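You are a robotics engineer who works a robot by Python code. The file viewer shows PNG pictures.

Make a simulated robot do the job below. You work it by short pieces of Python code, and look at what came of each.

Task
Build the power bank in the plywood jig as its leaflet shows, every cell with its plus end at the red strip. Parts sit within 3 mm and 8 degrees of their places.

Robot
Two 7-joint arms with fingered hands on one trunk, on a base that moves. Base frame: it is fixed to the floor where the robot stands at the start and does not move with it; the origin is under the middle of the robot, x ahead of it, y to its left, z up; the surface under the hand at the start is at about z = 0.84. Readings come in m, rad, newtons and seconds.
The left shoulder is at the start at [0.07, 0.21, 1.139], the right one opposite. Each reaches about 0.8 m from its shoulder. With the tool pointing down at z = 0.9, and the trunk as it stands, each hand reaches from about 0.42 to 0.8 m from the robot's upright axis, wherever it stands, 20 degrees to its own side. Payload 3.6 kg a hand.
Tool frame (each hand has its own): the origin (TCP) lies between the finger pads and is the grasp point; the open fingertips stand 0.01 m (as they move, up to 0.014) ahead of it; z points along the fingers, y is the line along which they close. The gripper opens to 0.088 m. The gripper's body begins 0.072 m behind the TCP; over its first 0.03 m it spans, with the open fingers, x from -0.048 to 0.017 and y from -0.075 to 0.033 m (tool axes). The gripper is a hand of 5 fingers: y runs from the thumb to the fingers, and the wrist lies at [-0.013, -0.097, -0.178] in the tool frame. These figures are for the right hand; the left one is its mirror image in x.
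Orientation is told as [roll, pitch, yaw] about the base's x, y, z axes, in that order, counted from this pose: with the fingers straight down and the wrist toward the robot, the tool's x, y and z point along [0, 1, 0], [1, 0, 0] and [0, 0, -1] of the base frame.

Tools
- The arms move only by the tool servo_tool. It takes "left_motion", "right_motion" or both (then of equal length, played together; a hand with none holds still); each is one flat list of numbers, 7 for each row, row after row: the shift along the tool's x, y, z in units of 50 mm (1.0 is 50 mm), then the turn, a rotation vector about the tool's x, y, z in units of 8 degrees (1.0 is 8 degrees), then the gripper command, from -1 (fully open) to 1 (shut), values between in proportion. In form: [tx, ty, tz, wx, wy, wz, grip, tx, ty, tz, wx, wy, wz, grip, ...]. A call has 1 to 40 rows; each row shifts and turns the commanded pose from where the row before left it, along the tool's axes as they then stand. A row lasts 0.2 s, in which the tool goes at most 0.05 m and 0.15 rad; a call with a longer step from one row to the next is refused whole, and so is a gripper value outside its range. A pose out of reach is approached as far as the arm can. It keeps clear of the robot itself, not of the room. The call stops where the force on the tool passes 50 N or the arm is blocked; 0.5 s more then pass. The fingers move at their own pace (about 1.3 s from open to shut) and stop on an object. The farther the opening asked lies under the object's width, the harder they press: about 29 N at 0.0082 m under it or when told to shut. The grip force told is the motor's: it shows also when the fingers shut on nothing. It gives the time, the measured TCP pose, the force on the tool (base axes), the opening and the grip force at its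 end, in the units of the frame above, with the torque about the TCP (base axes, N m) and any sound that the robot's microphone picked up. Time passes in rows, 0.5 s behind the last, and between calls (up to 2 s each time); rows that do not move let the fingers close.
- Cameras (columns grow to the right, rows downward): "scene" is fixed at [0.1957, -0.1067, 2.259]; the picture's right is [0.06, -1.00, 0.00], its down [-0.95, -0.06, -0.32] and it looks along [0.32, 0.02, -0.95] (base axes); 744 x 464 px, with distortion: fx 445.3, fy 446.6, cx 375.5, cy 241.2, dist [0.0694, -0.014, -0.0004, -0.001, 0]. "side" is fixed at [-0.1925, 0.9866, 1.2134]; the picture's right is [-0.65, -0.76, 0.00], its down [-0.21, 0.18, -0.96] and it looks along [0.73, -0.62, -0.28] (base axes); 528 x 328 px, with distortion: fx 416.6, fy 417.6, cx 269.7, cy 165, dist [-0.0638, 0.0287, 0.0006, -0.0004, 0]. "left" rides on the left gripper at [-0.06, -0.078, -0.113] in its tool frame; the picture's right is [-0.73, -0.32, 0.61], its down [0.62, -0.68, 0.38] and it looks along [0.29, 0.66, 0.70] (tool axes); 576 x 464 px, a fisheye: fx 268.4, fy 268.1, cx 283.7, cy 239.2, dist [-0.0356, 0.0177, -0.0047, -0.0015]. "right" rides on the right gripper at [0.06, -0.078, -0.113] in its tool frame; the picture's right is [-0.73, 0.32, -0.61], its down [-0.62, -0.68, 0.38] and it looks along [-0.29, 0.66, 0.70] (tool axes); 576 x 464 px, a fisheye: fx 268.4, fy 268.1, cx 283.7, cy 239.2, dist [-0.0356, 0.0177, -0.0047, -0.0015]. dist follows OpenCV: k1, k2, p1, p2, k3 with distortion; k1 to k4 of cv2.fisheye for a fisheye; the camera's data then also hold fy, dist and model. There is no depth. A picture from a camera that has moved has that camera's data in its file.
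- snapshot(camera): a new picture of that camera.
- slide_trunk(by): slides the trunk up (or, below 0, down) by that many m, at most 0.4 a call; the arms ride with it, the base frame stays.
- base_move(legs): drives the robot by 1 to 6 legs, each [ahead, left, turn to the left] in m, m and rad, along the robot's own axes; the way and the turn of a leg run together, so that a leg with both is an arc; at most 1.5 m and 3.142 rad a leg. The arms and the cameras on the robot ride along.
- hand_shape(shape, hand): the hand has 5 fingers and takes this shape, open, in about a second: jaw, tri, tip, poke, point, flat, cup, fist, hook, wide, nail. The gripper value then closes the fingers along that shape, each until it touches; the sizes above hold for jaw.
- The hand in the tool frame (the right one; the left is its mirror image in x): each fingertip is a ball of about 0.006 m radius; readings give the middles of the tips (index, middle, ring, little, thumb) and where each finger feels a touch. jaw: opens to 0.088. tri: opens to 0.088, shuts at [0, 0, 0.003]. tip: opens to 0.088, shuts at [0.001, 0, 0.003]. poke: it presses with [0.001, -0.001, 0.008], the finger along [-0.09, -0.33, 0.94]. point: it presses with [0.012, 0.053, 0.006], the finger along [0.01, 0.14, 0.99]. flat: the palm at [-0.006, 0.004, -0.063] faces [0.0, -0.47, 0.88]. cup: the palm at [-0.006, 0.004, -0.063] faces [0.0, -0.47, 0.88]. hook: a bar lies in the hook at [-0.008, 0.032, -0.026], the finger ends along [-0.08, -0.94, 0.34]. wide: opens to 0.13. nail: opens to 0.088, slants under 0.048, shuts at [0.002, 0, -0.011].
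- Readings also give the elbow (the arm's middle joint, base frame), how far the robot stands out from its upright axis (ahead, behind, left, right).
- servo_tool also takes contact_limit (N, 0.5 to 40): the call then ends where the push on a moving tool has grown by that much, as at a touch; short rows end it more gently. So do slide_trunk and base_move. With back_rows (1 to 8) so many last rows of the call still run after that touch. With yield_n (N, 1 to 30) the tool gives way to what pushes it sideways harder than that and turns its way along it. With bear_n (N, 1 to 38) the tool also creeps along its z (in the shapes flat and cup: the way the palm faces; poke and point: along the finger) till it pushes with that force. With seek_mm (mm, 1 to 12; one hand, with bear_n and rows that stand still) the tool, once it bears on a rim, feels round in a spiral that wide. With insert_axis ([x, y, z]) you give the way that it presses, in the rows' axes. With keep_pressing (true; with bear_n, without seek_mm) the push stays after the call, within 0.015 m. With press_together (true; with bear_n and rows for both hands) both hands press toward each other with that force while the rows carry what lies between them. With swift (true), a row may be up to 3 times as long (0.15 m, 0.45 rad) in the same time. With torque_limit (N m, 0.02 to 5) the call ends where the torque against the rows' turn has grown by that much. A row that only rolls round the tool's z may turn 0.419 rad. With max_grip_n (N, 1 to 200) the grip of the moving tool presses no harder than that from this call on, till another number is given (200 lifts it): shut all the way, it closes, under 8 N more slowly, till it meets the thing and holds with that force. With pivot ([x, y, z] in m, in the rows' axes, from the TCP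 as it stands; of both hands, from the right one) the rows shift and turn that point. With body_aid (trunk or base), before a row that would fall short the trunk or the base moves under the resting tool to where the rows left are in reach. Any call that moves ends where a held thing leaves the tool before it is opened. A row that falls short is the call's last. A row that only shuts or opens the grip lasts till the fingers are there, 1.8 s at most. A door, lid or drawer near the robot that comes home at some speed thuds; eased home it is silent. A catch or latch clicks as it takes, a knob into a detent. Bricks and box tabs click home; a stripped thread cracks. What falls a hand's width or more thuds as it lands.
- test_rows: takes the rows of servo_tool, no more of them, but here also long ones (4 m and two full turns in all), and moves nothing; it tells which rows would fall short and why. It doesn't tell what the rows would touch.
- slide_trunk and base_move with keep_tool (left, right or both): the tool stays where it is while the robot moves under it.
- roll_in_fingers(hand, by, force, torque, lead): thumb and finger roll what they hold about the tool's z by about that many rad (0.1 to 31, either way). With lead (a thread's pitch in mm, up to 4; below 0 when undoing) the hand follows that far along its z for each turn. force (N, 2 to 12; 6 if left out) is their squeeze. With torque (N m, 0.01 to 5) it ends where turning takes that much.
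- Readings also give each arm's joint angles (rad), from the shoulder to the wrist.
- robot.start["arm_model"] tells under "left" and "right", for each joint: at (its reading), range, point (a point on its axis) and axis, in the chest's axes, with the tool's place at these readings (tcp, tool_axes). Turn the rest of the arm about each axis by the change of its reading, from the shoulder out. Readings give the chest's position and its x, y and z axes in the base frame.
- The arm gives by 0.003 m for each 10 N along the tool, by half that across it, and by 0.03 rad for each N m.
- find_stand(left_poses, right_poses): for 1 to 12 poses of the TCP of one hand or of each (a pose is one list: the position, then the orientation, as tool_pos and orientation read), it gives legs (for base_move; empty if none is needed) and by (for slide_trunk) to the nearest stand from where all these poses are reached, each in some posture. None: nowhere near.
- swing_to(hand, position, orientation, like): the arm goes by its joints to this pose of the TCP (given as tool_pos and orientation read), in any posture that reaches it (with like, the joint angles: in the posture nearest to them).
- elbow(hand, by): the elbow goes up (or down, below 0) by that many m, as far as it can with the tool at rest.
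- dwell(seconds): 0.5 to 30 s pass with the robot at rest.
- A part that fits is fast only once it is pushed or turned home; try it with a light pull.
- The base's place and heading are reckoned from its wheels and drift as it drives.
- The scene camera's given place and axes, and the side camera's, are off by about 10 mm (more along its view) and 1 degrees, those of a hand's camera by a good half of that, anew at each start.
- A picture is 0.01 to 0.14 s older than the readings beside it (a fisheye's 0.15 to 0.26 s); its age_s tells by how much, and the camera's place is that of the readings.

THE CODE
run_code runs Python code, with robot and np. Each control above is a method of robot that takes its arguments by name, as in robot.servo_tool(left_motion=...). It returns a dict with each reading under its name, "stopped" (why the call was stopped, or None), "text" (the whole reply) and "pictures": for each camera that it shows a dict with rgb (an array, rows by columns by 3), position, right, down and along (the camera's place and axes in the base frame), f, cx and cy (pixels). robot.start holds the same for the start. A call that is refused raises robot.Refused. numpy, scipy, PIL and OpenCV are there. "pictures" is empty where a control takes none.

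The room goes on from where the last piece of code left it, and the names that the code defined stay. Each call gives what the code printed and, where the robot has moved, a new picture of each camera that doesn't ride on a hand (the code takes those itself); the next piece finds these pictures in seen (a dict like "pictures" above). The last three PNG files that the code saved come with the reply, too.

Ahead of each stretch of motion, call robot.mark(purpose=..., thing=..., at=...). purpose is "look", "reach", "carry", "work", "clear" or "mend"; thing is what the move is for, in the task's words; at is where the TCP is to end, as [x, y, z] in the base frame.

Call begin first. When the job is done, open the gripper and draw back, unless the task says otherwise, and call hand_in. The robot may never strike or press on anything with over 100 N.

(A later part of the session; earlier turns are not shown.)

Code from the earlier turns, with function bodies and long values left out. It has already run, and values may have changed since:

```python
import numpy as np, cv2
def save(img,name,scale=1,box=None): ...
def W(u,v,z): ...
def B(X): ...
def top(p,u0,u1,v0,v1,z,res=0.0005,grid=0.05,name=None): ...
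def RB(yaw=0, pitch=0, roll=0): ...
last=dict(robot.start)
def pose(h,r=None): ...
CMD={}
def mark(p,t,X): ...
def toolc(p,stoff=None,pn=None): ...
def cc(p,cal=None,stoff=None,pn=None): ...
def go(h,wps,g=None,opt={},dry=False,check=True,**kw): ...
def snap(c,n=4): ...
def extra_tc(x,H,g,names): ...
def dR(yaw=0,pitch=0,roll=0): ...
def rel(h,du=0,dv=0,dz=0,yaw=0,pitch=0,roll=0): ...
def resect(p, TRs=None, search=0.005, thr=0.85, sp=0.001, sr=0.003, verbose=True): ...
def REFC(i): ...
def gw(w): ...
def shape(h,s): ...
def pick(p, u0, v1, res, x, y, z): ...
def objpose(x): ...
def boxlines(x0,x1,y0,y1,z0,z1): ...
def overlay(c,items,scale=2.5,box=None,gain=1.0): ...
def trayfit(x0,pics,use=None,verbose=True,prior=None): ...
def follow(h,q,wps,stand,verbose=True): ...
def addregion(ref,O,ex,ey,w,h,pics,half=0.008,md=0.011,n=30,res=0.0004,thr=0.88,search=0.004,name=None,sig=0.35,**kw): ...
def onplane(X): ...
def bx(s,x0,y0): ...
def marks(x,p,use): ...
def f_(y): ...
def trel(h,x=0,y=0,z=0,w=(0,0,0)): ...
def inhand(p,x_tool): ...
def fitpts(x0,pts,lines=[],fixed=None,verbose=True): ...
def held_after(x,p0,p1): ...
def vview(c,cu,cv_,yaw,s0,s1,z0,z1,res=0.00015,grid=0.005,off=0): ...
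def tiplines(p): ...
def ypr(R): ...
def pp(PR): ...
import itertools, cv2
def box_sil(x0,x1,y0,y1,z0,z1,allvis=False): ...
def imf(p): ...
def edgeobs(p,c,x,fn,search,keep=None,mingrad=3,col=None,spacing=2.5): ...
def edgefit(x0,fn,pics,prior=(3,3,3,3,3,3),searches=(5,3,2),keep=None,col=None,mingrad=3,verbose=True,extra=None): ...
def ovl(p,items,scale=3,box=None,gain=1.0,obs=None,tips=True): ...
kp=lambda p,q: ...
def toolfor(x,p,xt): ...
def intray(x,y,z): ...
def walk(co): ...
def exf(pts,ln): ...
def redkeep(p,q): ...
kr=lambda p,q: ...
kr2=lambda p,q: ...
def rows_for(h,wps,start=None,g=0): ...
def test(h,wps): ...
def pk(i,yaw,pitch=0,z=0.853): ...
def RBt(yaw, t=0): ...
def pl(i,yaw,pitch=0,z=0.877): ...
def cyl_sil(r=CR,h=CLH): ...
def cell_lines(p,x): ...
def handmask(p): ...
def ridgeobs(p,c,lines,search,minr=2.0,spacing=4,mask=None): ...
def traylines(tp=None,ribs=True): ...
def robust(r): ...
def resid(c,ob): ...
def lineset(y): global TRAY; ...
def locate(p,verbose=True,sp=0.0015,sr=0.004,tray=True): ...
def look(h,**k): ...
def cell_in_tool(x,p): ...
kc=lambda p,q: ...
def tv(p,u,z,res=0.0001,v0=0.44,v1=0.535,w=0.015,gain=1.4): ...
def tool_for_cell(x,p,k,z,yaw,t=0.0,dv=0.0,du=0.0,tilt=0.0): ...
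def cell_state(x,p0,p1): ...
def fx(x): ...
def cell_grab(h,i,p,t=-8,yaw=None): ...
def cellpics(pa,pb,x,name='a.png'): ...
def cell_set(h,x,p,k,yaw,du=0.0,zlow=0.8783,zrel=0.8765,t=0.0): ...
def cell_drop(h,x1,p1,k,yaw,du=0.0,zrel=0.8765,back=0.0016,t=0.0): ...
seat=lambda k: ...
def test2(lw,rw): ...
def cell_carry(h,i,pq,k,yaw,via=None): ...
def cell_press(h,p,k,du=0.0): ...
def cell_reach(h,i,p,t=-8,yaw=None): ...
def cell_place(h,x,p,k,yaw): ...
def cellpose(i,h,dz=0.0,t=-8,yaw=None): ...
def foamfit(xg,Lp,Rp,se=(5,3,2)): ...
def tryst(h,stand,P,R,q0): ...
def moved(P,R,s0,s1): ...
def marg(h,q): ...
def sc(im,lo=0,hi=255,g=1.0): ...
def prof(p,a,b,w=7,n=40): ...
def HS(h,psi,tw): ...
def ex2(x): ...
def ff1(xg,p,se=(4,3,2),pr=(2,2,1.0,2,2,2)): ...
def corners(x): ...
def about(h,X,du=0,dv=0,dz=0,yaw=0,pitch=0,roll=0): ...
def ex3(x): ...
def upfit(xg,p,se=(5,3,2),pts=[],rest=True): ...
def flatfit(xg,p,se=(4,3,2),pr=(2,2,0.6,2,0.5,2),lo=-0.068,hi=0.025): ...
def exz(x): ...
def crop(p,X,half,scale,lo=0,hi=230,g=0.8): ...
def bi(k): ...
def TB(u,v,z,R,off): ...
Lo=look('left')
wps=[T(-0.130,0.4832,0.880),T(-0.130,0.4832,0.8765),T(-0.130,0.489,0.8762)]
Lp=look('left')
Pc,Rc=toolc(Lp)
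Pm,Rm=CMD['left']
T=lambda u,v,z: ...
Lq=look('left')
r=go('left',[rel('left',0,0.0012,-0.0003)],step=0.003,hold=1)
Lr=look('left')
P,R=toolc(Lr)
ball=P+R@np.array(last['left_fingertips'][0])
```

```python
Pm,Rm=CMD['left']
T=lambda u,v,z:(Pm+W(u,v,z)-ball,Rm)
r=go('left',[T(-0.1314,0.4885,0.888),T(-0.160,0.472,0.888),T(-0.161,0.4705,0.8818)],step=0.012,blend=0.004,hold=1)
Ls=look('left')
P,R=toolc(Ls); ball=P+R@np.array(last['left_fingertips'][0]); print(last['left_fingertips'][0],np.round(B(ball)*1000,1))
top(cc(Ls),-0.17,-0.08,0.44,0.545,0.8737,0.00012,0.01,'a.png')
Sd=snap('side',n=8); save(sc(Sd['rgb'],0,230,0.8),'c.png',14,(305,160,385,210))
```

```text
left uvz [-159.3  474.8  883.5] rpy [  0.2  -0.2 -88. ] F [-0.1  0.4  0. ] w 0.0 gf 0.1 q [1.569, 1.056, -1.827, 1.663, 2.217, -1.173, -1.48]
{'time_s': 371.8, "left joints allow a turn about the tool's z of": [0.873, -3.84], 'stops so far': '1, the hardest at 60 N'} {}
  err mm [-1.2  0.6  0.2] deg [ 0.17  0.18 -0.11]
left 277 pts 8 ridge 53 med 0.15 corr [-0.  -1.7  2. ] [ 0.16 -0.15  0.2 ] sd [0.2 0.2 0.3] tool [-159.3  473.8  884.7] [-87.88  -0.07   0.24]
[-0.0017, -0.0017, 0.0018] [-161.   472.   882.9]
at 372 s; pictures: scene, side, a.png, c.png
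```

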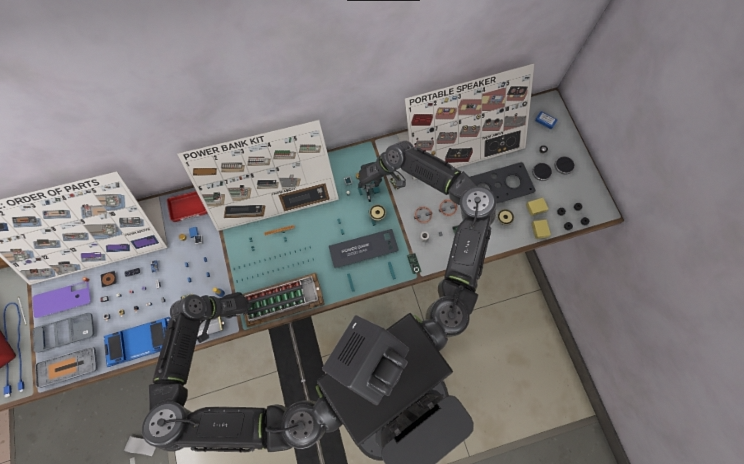

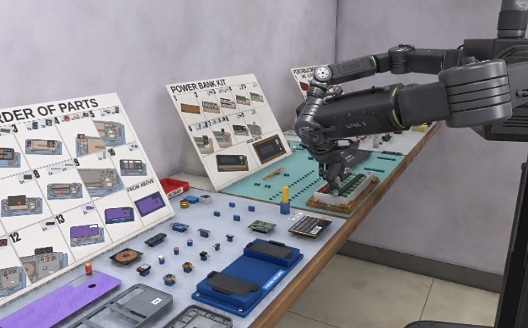

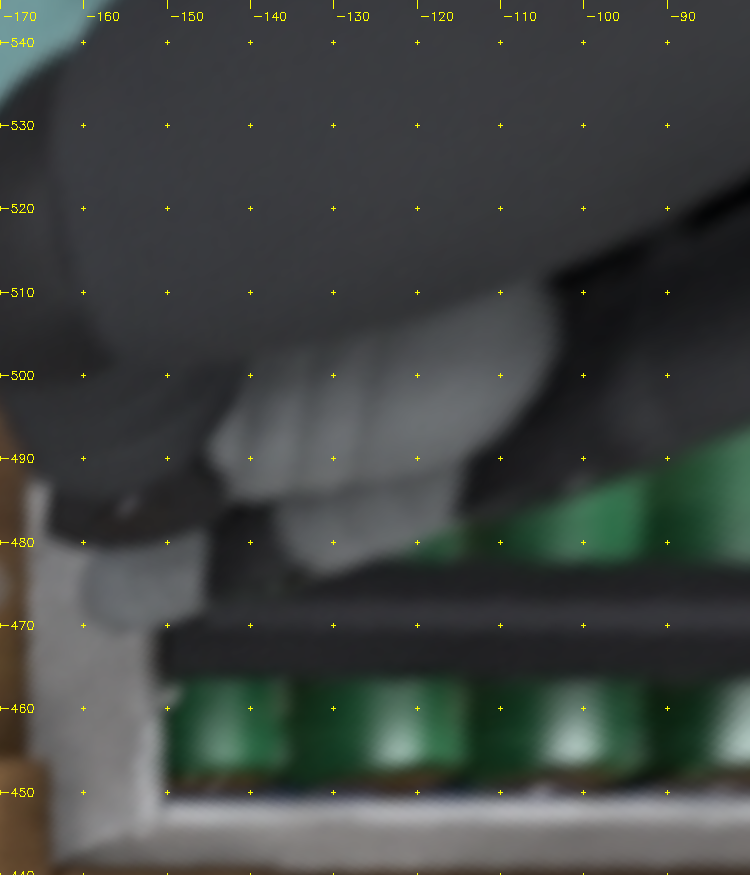

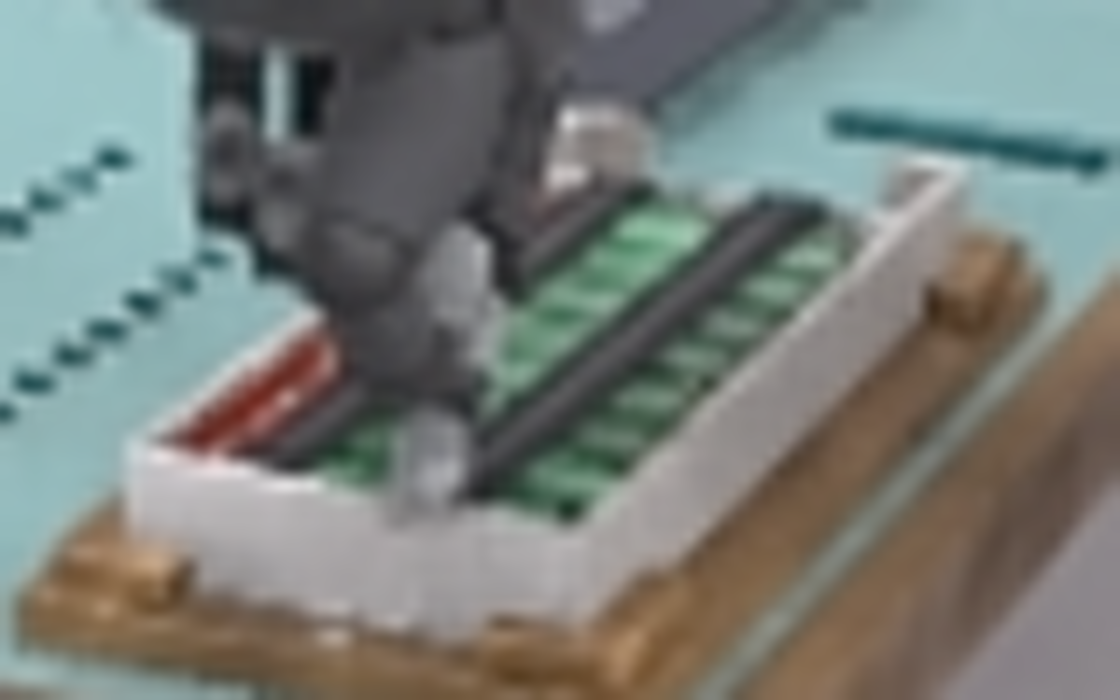

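```python
r=go('left',[rel('left',0.0015,-0.0012,-0.0018),rel('left',0.009,-0.0012,-0.0018)],step=0.002,blend=0.0005,opt=dict(contact_limit=3),hold=1)
Lt=look('left')
P,R=toolc(Lt); ball=P+R@np.array(last['left_fingertips'][0]); print(last['left_fingertips'][0],np.round(B(ball)*1000,1))
top(cc(Lt),-0.17,0.05,0.44,0.535,0.8737,0.00018,0.01,'a.png')
Sd2=snap('side',n=8); save(sc(Sd2['rgb'],0,230,0.8),'c.png',14,(305,160,385,210))
save(ovl(Lt,[],8,(250,220,390,340),1.5),'b.png')
```

```text
left uvz [-150.2  473.8  882.8] rpy [  0.2  -0.2 -88. ] F [-0.7  0.4  1.1] w 0.0 gf 0.2 q [1.566, 1.054, -1.827, 1.691, 2.204, -1.154, -1.454]
{'time_s': 373.9, "left joints allow a turn about the tool's z of": [1.047, -3.84], 'stops so far': '1, the hardest at 60 N'} {}
  err mm [-1.1  0.8  1.3] deg [ 0.17  0.18 -0.11]
left 279 pts 10 ridge 53 med 0.11 corr [-0.4 -0.6 -0.1] [ 0.18 -0.16  0.16] sd [0.2 0.2 0.3] tool [-150.7  472.1  881.8] [-87.86  -0.     0.22]
[-0.0017, -0.0017, 0.0018] [-152.4  470.3  880. ]
at 374 s; pictures: scene, side, a.png, c.png, b.png
```

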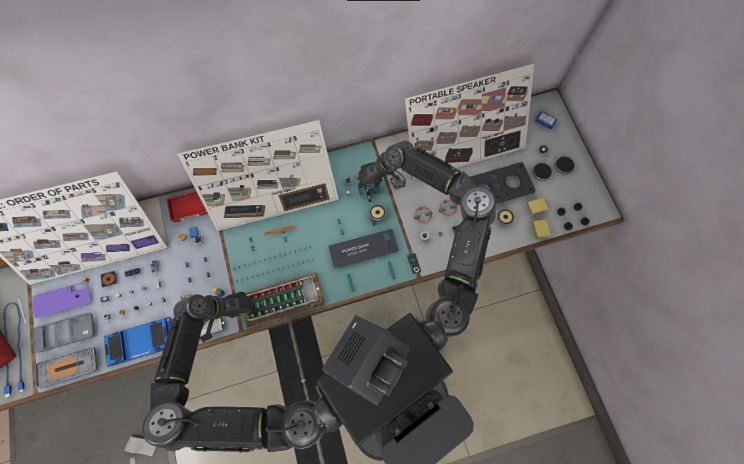

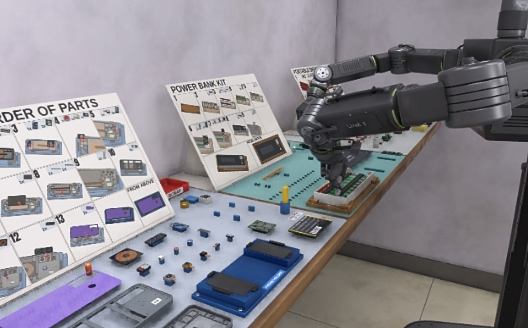

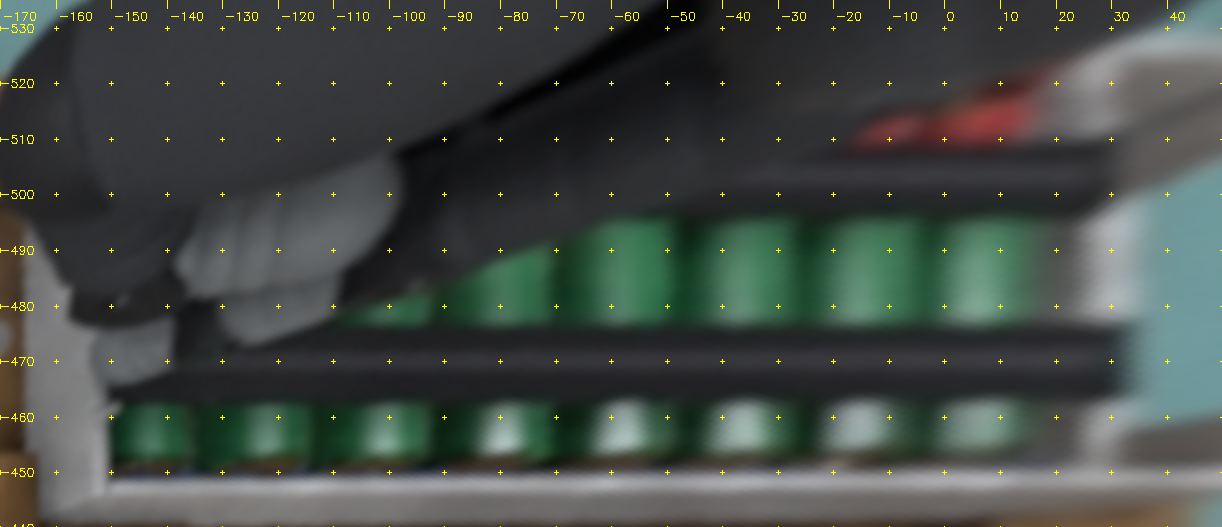

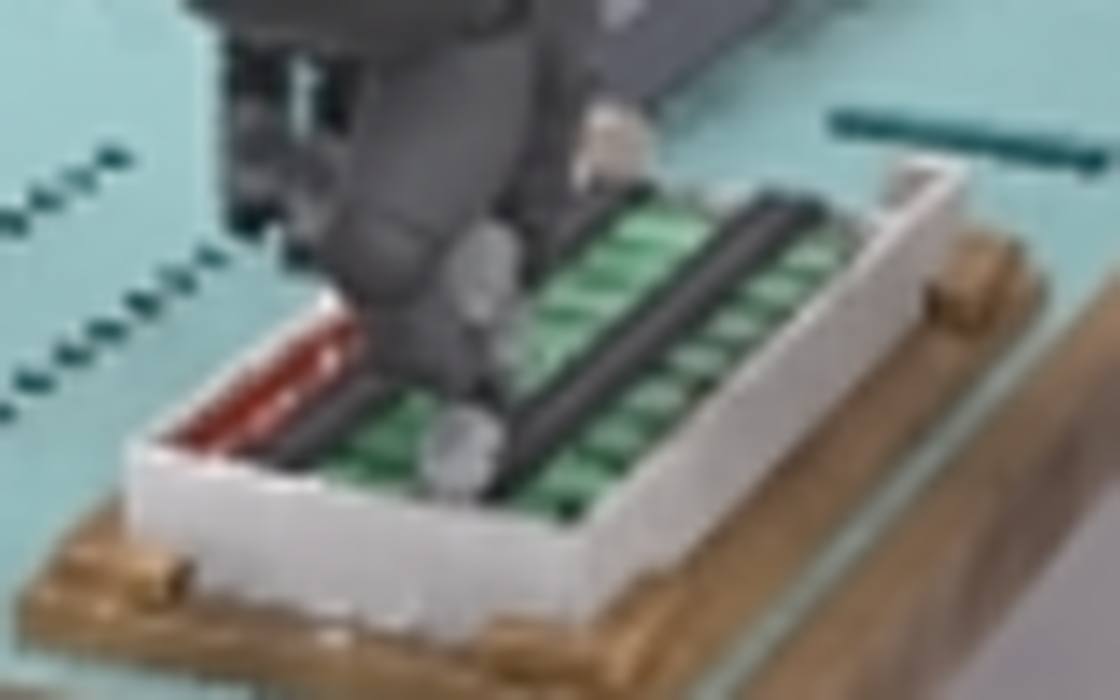

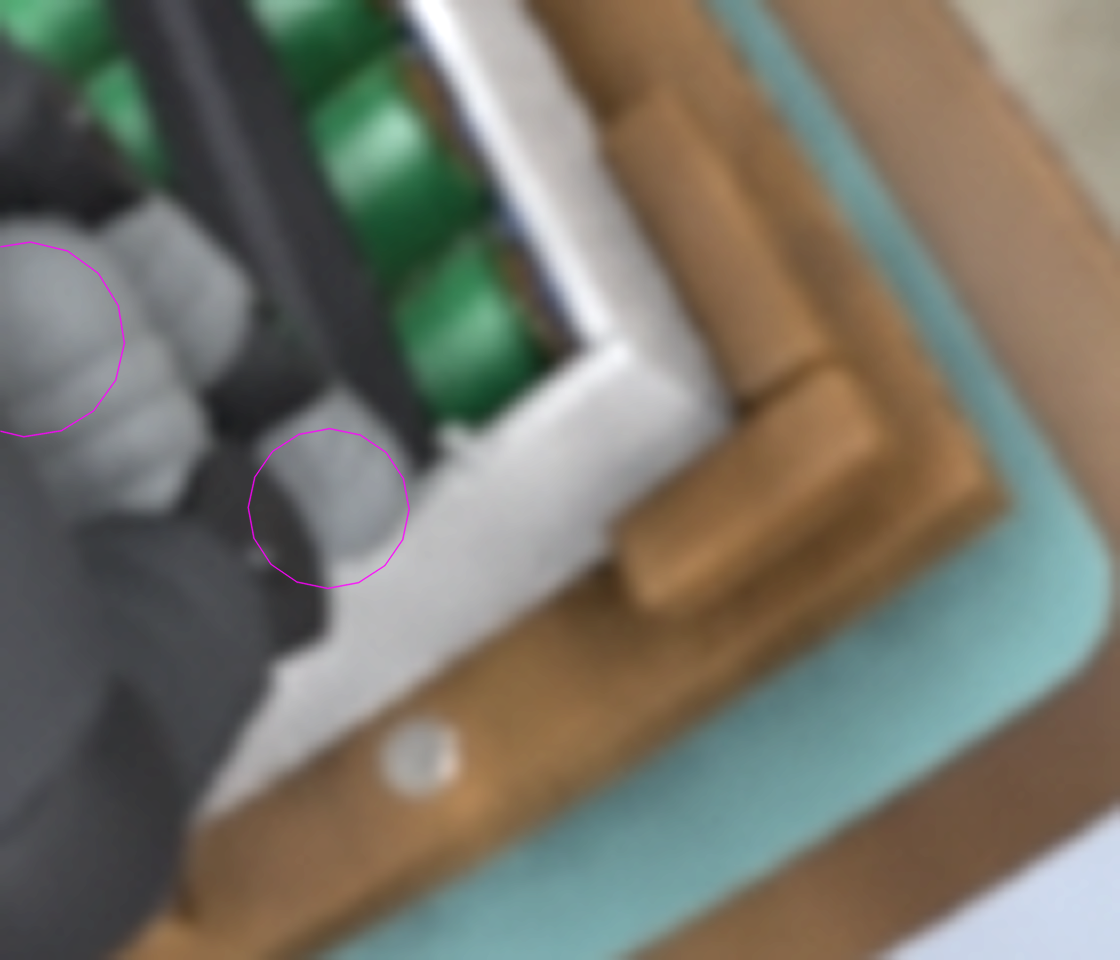

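```python
Pc,Rc=toolc(Lt); Pm,Rm=pose('left'); CMD['left']=(Pm,Rm); off=W(0.001,0.002,-0.0003)
BALL=np.array([-0.0018,-0.0005,0.0023])
wps=[TB(-0.153,0.471,0.892,Rm,off),TB(0.030,0.500,0.896,RB(-40),off),TB(0.040,0.504,0.880,RB(-35),off)]
mark('mend','foam strips',wps[-1][0])
r=go('left',wps,step=0.03,blend=0.012,hold=1)
Lu=look('left')
P,R=toolc(Lu); ball=P+R@np.array(last['left_fingertips'][0]); print(last['left_fingertips'][0],np.round(B(ball)*1000,1))
top(cc(Lu),-0.17,0.08,0.44,0.545,0.8737,0.0002,0.01,'a.png')
save(ovl(Lu,[],3,(60,130,480,464),1.3),'b.png')
Sd3=snap('side',n=8); save(sc(Sd3['rgb'],0,230,0.8),'c.png',14,(305,160,385,210))
```

```text
left uvz [ 39.4 507.3 880.7] rpy [ -0.1   0.4 -35.1] F [-1.1 -0.1  0.1] w 0.0 gf 0.1 q [1.681, 0.724, -1.991, 2.19, 0.96, -0.726, 0.801]
{'time_s': 376.4, "left joints allow a turn about the tool's z of": [0.349, -2.793], 'stops so far': '1, the hardest at 60 N'} {}
  err mm [-0.4 -0.1 -1.3] deg [-0.36  0.18 -0.13]
left 281 pts 66 ridge 88 med 0.08 corr [-0.4 -0.1  0.8] [ 0.12  0.17 -0.03] sd [0.1 0.1 0.2] tool [ 38.  504.6 882.9] [-35.3    0.69  -0.08]
[-0.0017, -0.0017, 0.0018] [ 38.4 502.2 881.2]
at 376 s; pictures: scene, side, a.png, b.png, c.png
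```

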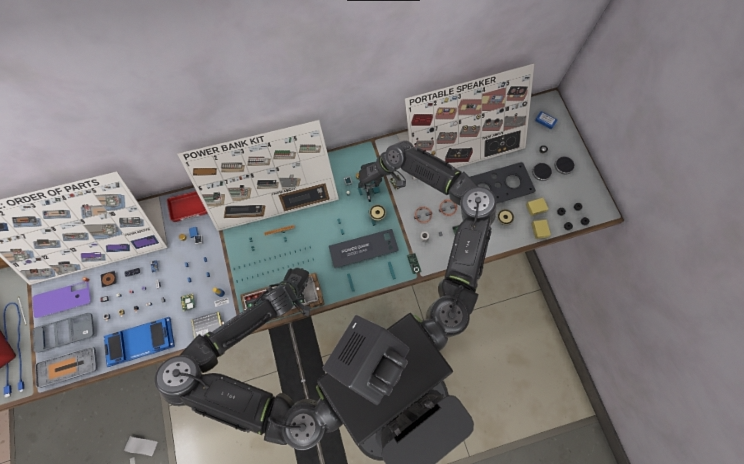

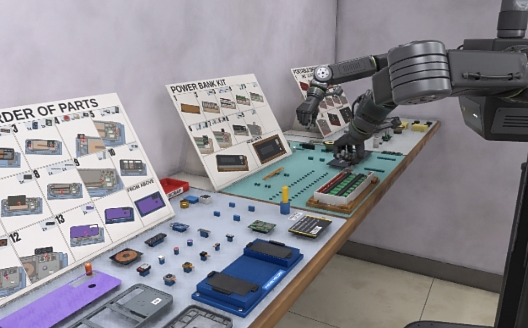

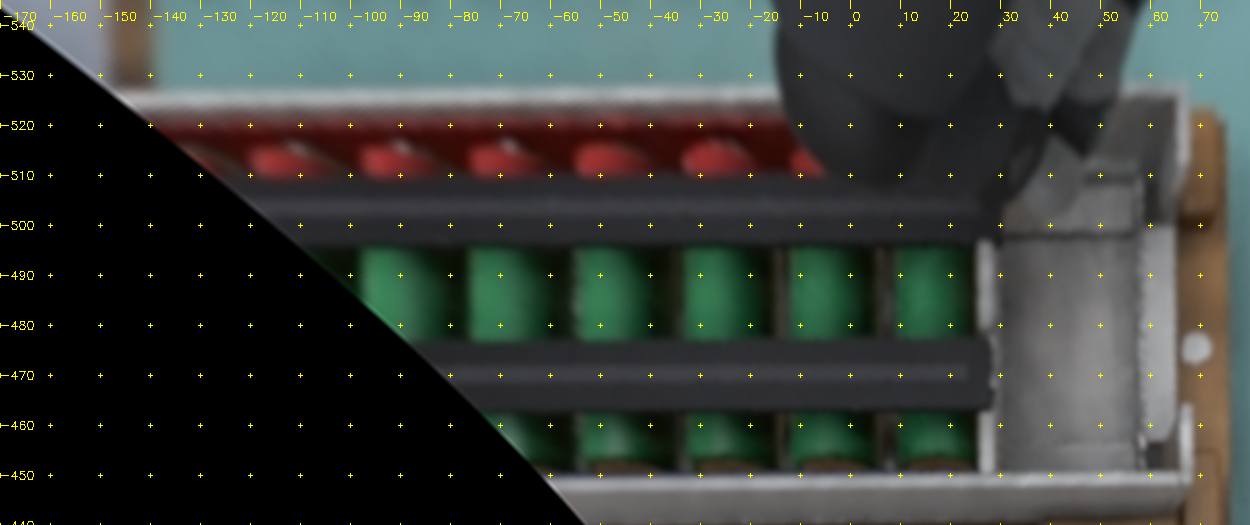

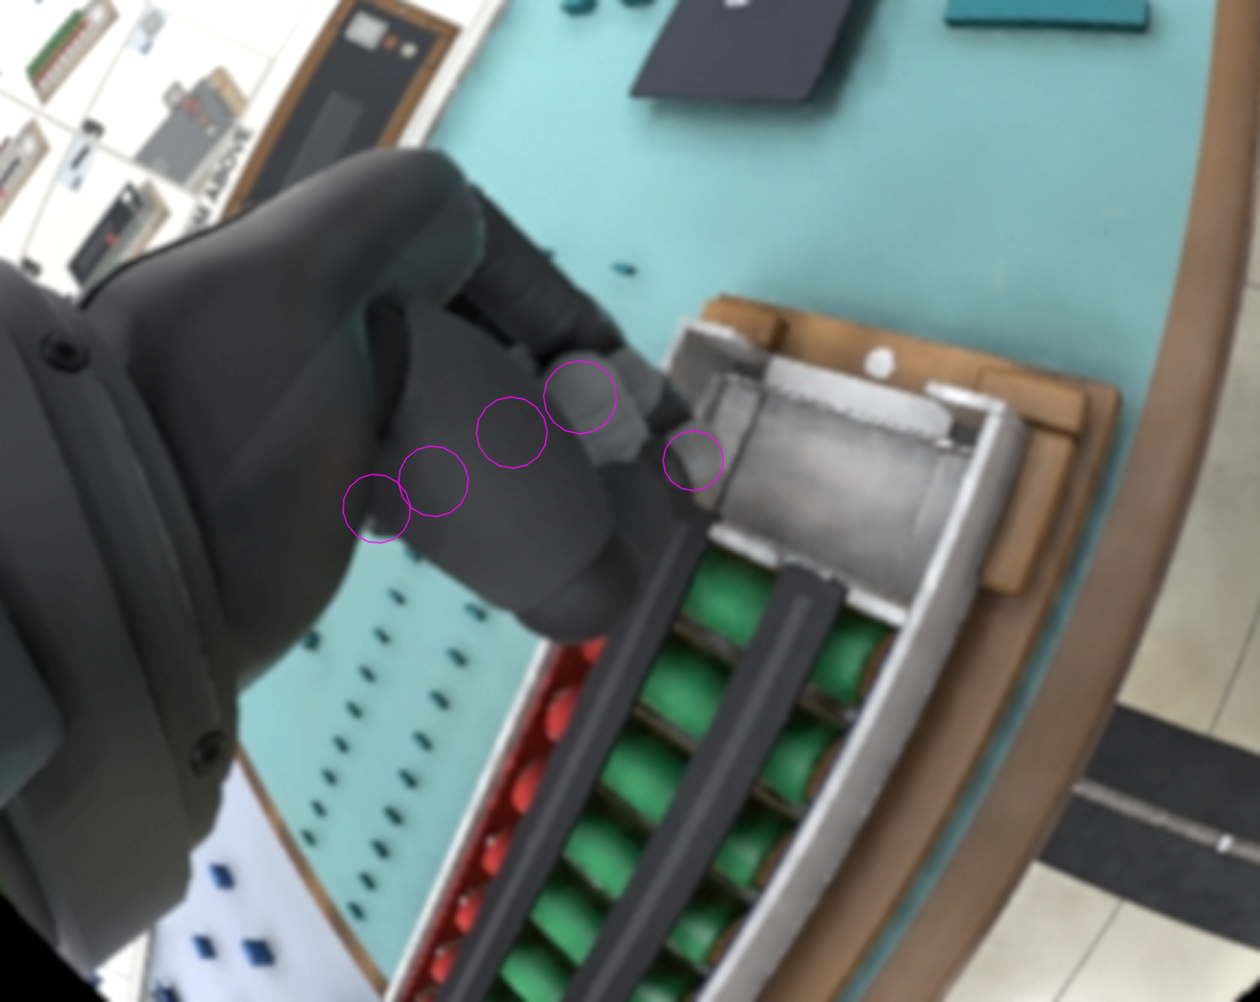

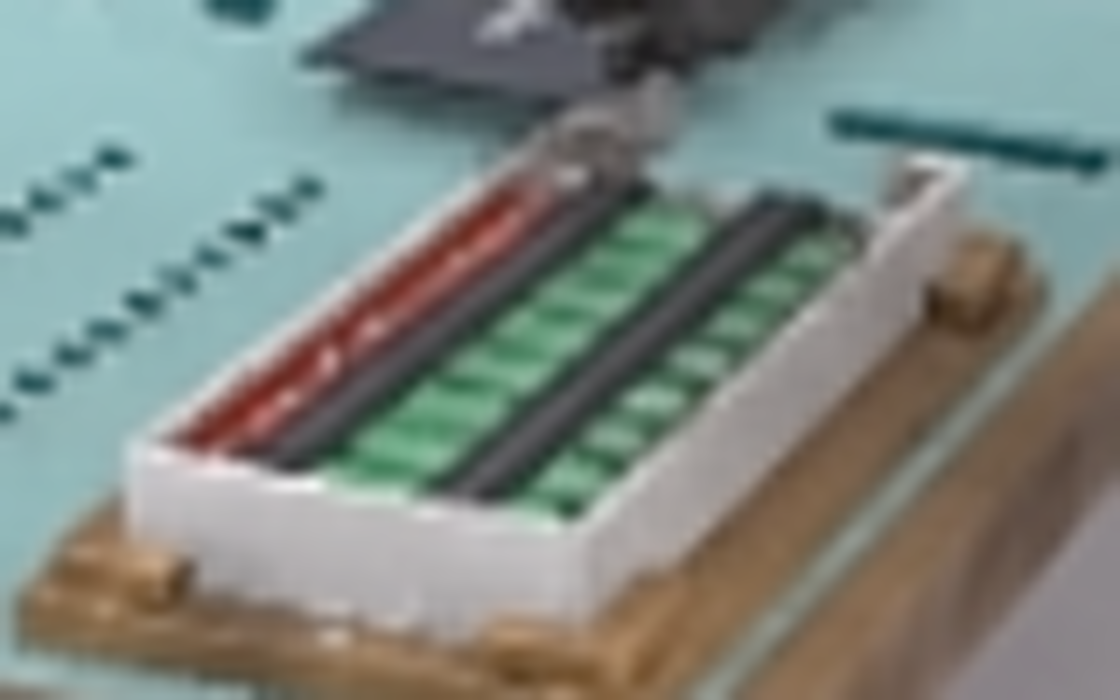

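```python
Pm,Rm=pose('left'); CMD['left']=(Pm,Rm)
T=lambda u,v,z:(Pm+W(u,v,z)-ball,Rm)
r=go('left',[T(0.0385,0.5035,0.8755),T(0.0330,0.5035,0.875)],step=0.003,blend=0.001,opt=dict(contact_limit=3),hold=1)
Lv=look('left')
P,R=toolc(Lv); ball=P+R@np.array(last['left_fingertips'][0]); print(last['left_fingertips'][0],np.round(B(ball)*1000,1))
top(cc(Lv),-0.1,0.08,0.44,0.545,0.8737,0.00015,0.01,'a.png')
Sd3=snap('side',n=8); save(sc(Sd3['rgb'],0,230,0.8),'c.png',14,(305,160,385,210))
```

```text
left uvz [ 34.6 508.6 874.3] rpy [ -0.2   0.3 -35.1] F [-0.2 -0.5  0.2] w 0.0 gf 0.1 q [1.663, 0.735, -1.998, 2.178, 0.948, -0.71, 0.787]
{'time_s': 377.9, "left joints allow a turn about the tool's z of": [0.175, -2.793], 'stops so far': '1, the hardest at 60 N'} {}
  err mm [ 0.6  0.  -0.2] deg [ 0.03 -0.16  0.06]
left 283 pts 67 ridge 92 med 0.07 corr [-0.6 -0.2  1.4] [-0.    0.03  0.24] sd [0.1 0.1 0.2] tool [ 34.3 505.3 875.6] [-35.09   0.47  -0.09]
[-0.0017, -0.0017, 0.0018] [ 34.7 502.9 873.9]
at 378 s; pictures: scene, side, a.png, c.png
```

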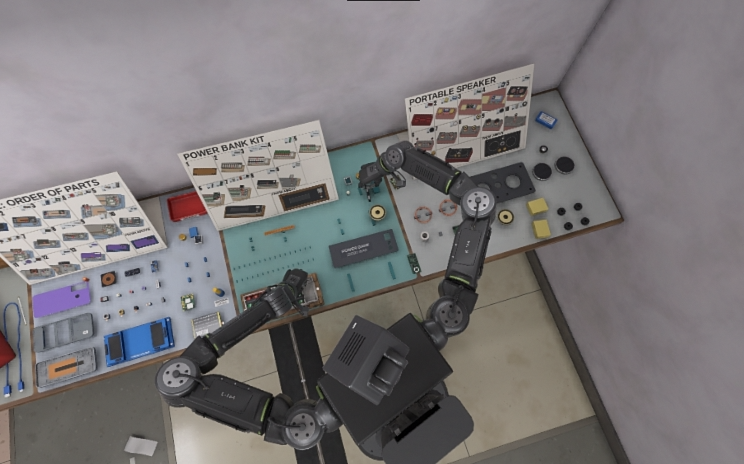

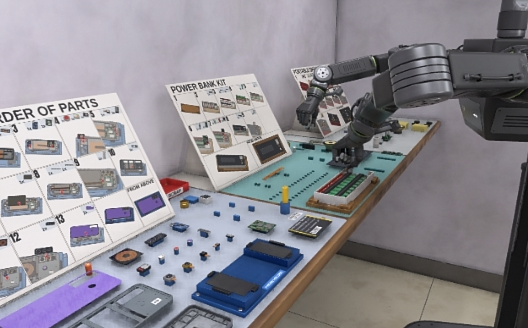

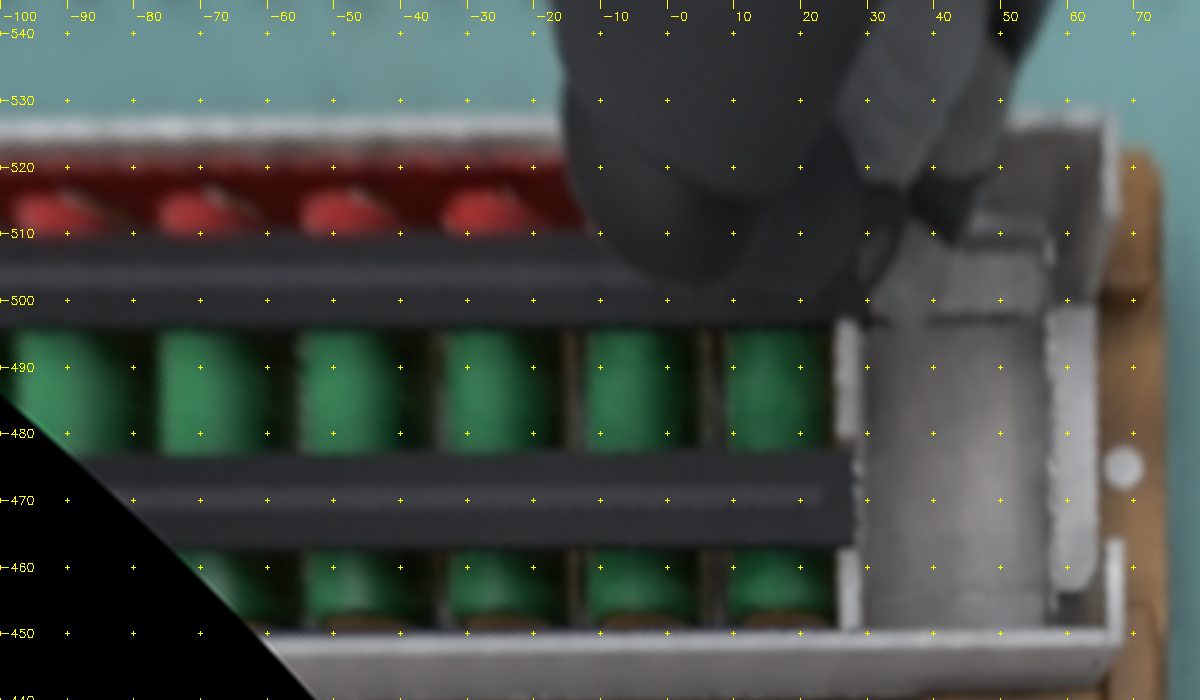

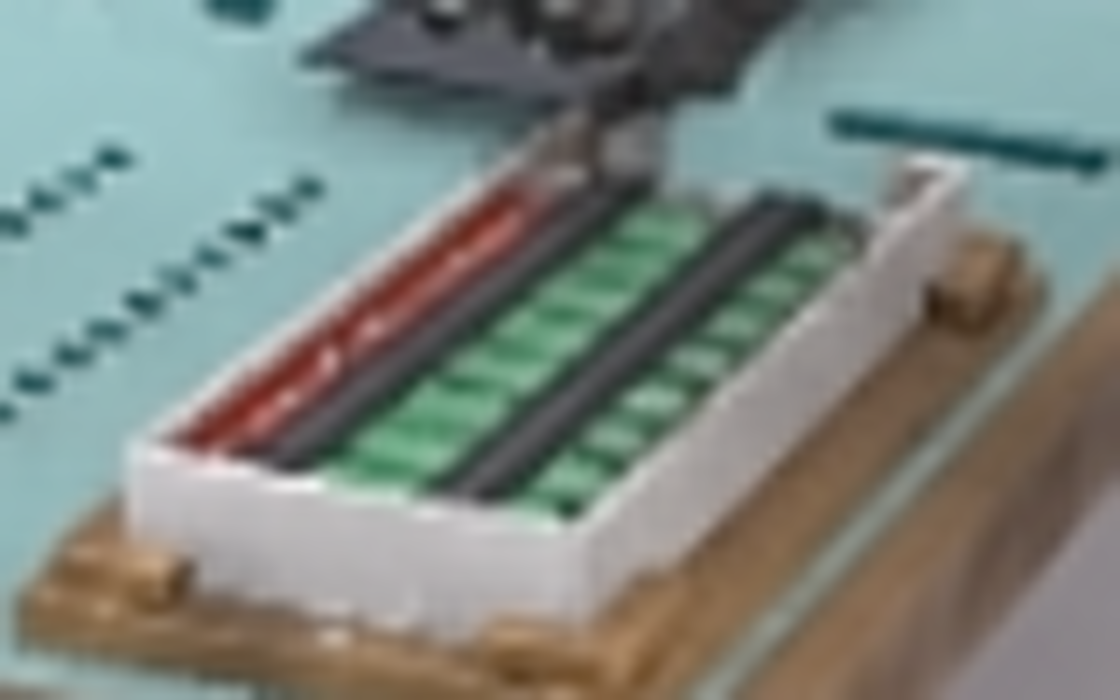

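```python
r=go('left',[rel('left',-0.0023,0.0003,0.0003)],step=0.0015,opt=dict(contact_limit=3),hold=1)
Lw=look('left')
P,R=toolc(Lw); ball=P+R@np.array(last['left_fingertips'][0]); print(last['left_fingertips'][0],np.round(B(ball)*1000,1))
top(cc(Lw),-0.1,0.08,0.44,0.545,0.8737,0.00015,0.01,'a.png')
Sd3=snap('side',n=8); save(sc(Sd3['rgb'],0,230,0.8),'c.png',14,(305,160,385,210))
```

```text
left uvz [ 33.2 508.4 874.3] rpy [ -0.2   0.5 -35.1] F [2.8 0.5 0.1] w 0.0 gf 0.0 q [1.665, 0.74, -2.0, 2.175, 0.955, -0.705, 0.777]
{'time_s': 379.2, "left joints allow a turn about the tool's z of": [0.175, -2.793], 'stops so far': '1, the hardest at 60 N'} {'left_touch': [[0.0003, -0.0033, 0.0023], None, None, None, None]}
  err mm [ 1.5 -0.5 -0.5] deg [-0.16 -0.03  0.  ]
left 285 pts 66 ridge 95 med 0.07 corr [ 0.1 -1.4  0.5] [0.17 0.17 0.24] sd [0.1 0.1 0.2] tool [ 31.9 506.3 875.2] [-35.07   0.49  -0.07]
[-0.0018, -0.0003, 0.0011] [ 33.1 505.  874.1]
at 379 s; pictures: scene, side, a.png, c.png
```

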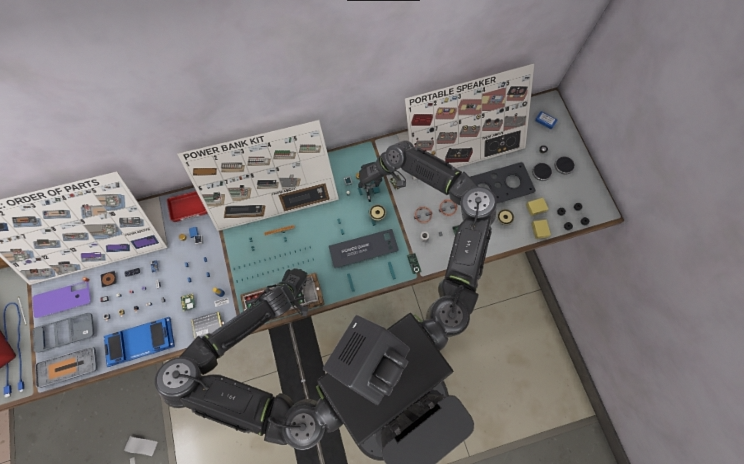

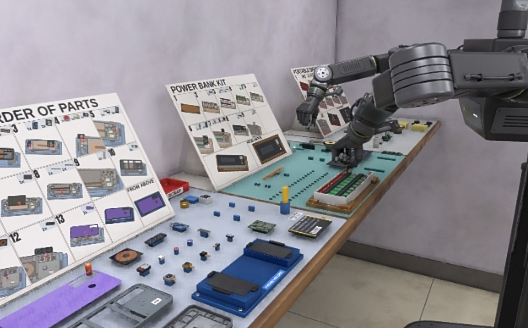

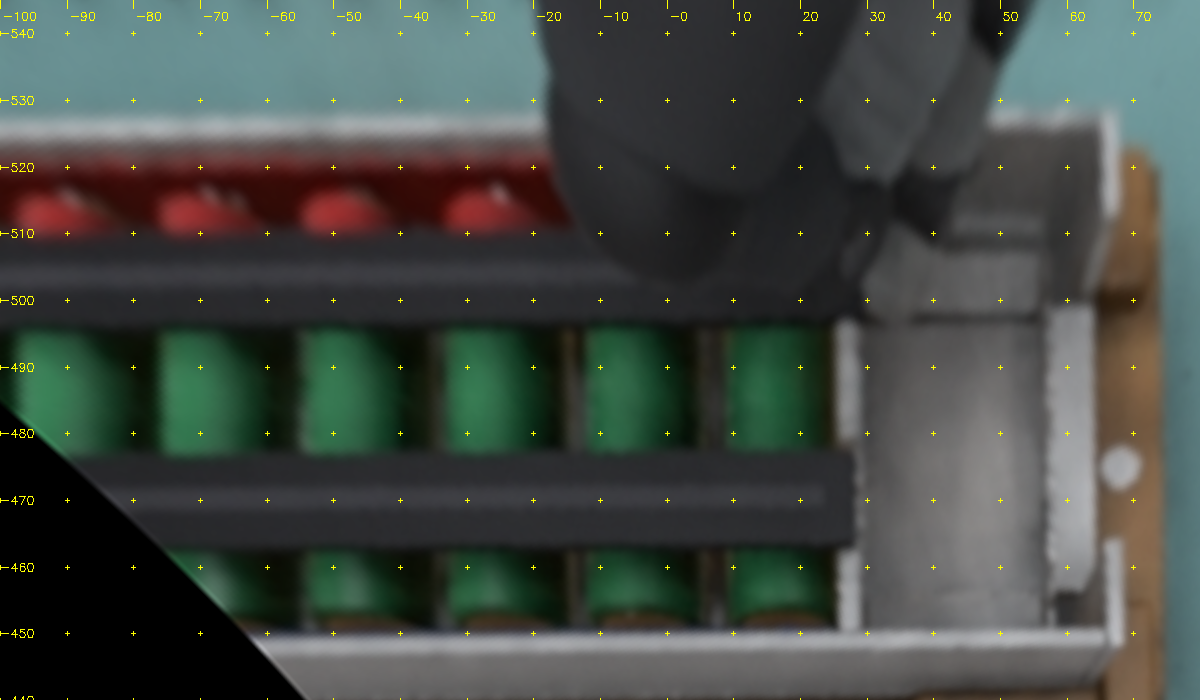

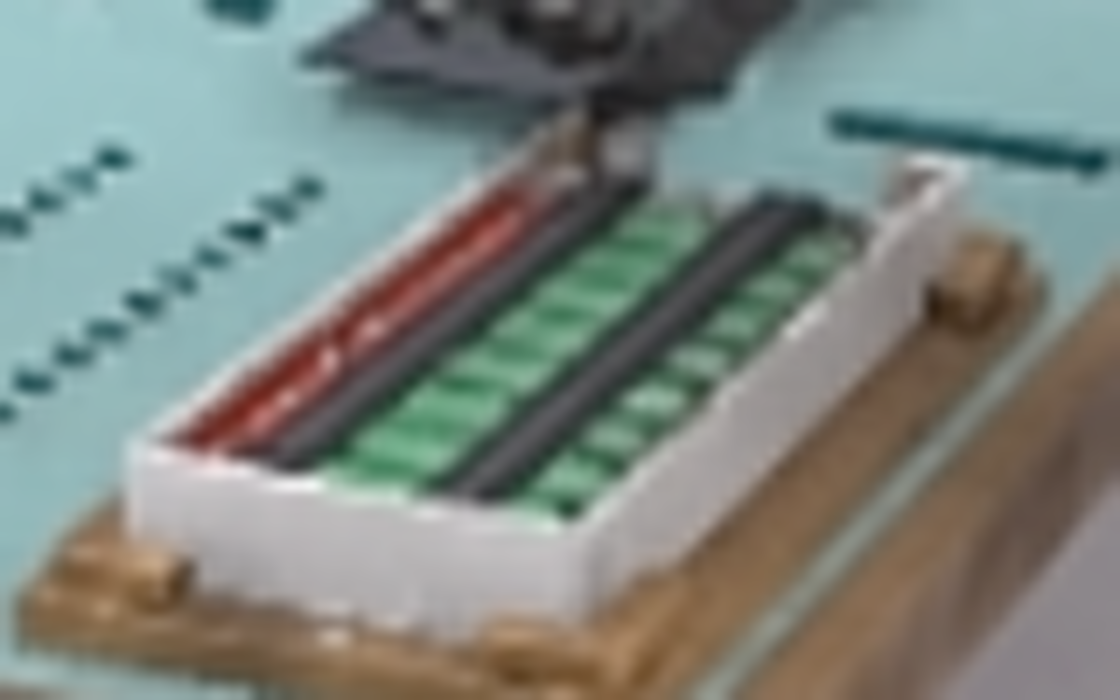

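```python
Pc,Rc=toolc(Lw); Pm,Rm=pose('left'); CMD['left']=(Pm,Rm); off=W(0.001,0.0025,-0.0005)
wps=[TB(0.0355,0.504,0.887,Rm,off),TB(-0.05,0.5035,0.890,RB(-10),off),TB(-0.05,0.5035,0.8835,RB(-10),off)]
mark('work','second foam strip',wps[-1][0])
r=go('left',wps,step=0.025,blend=0.006)
Lx=look('left')
P,R=toolc(Lx); ball=P+R@np.array(last['left_fingertips'][0]); print(last['left_fingertips'][0],np.round(B(ball)*1000,1))
d=np.array([-0.05,0.5035])-B(ball)[:2]
r=go('left',[rel('left',d[0],d[1],-0.003),rel('left',d[0],d[1],-0.012)],step=0.003,opt=dict(contact_limit=10))
Ly=look('left')
P,R=toolc(Ly); ball=P+R@np.array(last['left_fingertips'][0]); print(last['left_fingertips'][0],np.round(B(ball)*1000,1))
top(cc(Ly),-0.17,0.08,0.44,0.545,0.8737,0.0002,0.01,'a.png')
```

```text
left uvz [-50.9 505.8 886.8] rpy [-0.1 -0.3 -9.9] F [-0.1 -0.3 -0.2] w 0.0 gf 0.1 q [1.637, 0.949, -1.965, 2.248, 0.777, -0.895, 1.108]
{'time_s': 381.8, "left joints allow a turn about the tool's z of": [0.524, -2.269], 'heard': 'pop', 'stops so far': '1, the hardest at 60 N'} {}
  err mm [-0.2 -1.   1.5] deg [ 0.33 -0.12  0.14]
left 287 pts 106 ridge 148 med 0.12 corr [-1.4 -0.3 -0.1] [-0.02  0.09  0.23] sd [0.1 0.1 0.1] tool [-52.7 504.1 886.4] [-9.68 -0.37 -0.  ]
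[-0.0022, 0.0001, 0.0036] [-50.5 503.9 882.8]
STOPPED stopped in row 6 (left hand): the force on the tool changed by as much as was asked; the commanded pose now lies on the row's line, as far along as the tool got
left uvz [-51.  507.9 878. ] rpy [-0.1 -0.5 -9.9] F [-0.1 -0.1  2.5] w 0.0 gf 0.1 q [1.611, 0.942, -1.963, 2.234, 0.75, -0.888, 1.115]
{'time_s': 383.8, "left joints allow a turn about the tool's z of": [0.524, -2.269], 'stops so far': '1, the hardest at 60 N', 'stopped in row 6 (left hand)': "the force on the tool changed by as much as was asked; the commanded pose now lies on the row's line, as far along as the tool got"} {'left_touch': [[-0.001, 0.0027, 0.0087], None, None, None, None]}
  err mm [-0.8  1.5  4.7] deg [ 0.44 -0.14  0.14]
left 288 pts 102 ridge 156 med 0.11 corr [-2.2 -1.   0.1] [0.07 0.03 0.26] sd [0.1 0.1 0.1] tool [-51.6 505.  879.1] [-9.71 -0.44  0.02]
[-0.0022, 0.0001, 0.0036] [-49.4 504.7 875.5]
at 384 s; pictures: scene, side, a.png
```

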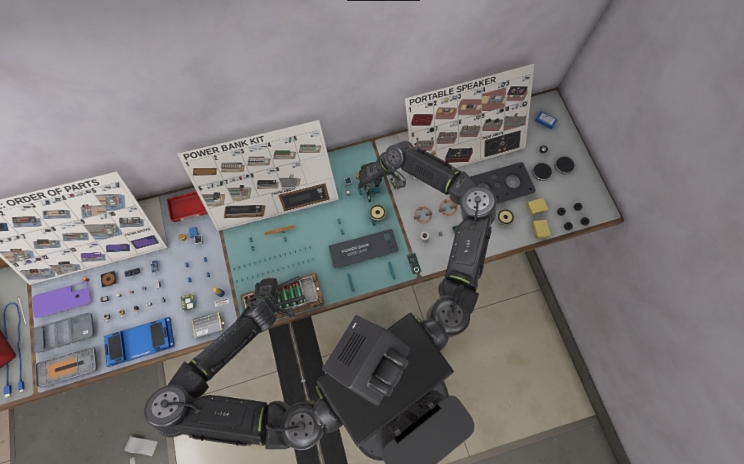

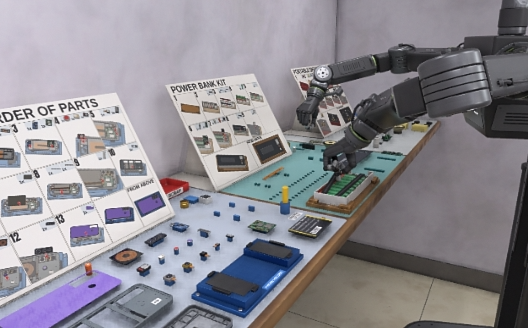

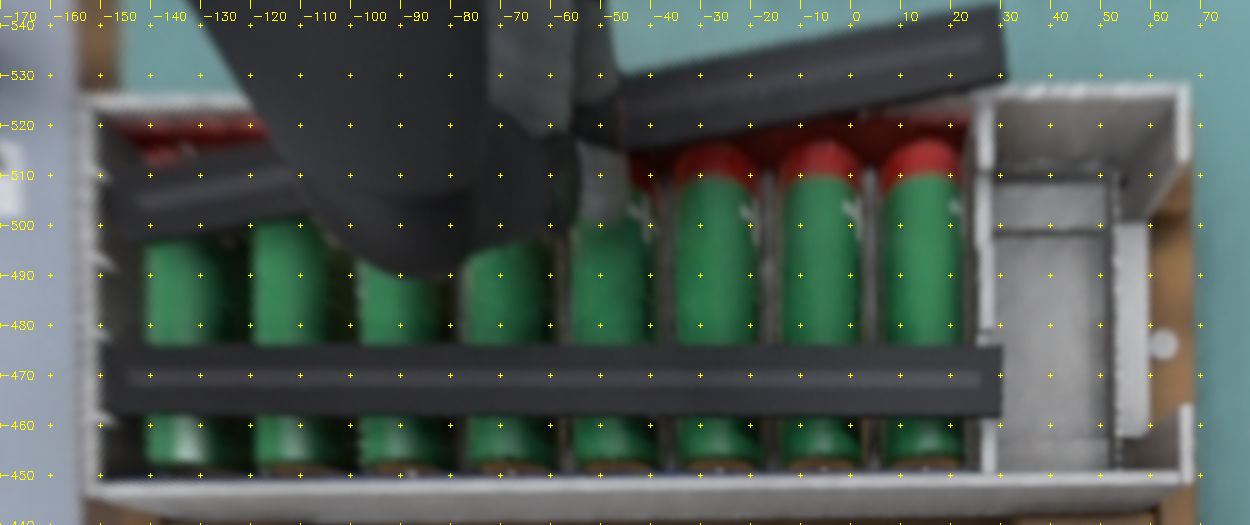

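```python
Sd4=snap('side',n=8)
save(np.vstack([cv2.resize(sc(S['rgb'],0,230,0.8)[160:210,305:385],None,fx=12,fy=12,interpolation=cv2.INTER_CUBIC) for S in (Sd3,Sd4)]),'a.png')
save(sc(Lx['rgb'],0,230,0.8),'b.png',3,(120,130,520,464))
top(cc(Lx),-0.18,0.09,0.425,0.545,0.8737,0.0002,0.01,'c.png')
print(r['text'])
```

```text
time_s: 383.8
left_tool_pos: [0.4598, 0.2216, 0.878]
left_orientation: [-0.001, -0.008, 0.177]
left_ft_force: [-0.1, 0.1, 2.5]
left_wrist_torque: [-0.02, -0.02, -0.04]
left_width: 0.0
left_finger_force: 0.1
left_shape: poke
left_fingertips: [[-0.0022, 0.0001, 0.0036], [0.0073, -0.003, -0.0389], [0.0212, -0.0063, -0.0459], [0.0322, -0.0074, -0.0524], [-0.0054, -0.0033, -0.0348]]
left_touch: [[-0.001, 0.0027, 0.0087], -, -, -, -]
left_joint angles: [1.611, 0.942, -1.963, 2.234, 0.75, -0.888, 1.115]
left_elbow: [0.1177, 0.3576, 1.1481]
right_tool_pos: [0.8281, -0.0471, 0.9059]
right_orientation: [-0.001, -0.003, 1.777]
right_ft_force: [0.4, 0.4, -0.2]
right_wrist_torque: [0.0, -0.03, -0.05]
right_width: 0.0002
right_finger_force: 5.7
right_shape: nail
right_fingertips: [[0.0037, 0.0023, -0.0104], [-0.0067, -0.0018, -0.0482], [-0.0207, -0.0051, -0.0542], [-0.0312, -0.0056, -0.0576], [0.0026, -0.0062, -0.0115]]
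right_joint angles: [1.614, 1.03, -1.855, 1.321, 2.229, -0.942, -1.072]
right_elbow: [0.6727, -0.3546, 1.1469]
left joints allow a turn about the tool's z of: [0.524, -2.269]
trunk travel left (down, up): [-0.687, 0.253]
robot x, y, heading: [0.1874, -0.1573, 0.679]
stands out: [0.624, 0.267, 0.512, 0.526]
chest position: [0.1871, -0.1566, 1.1507]
chest axes: [[0.7772, 0.6293, -0.0024], [-0.6293, 0.7772, 0.0004], [0.0021, 0.0012, 1.0]]
stops so far: 1, the hardest at 60 N
stopped in row 6 (left hand): the force on the tool changed by as much as was asked; the commanded pose now lies on the row's line, as far along as the tool got
at 384 s; pictures: a.png, b.png, c.png
```

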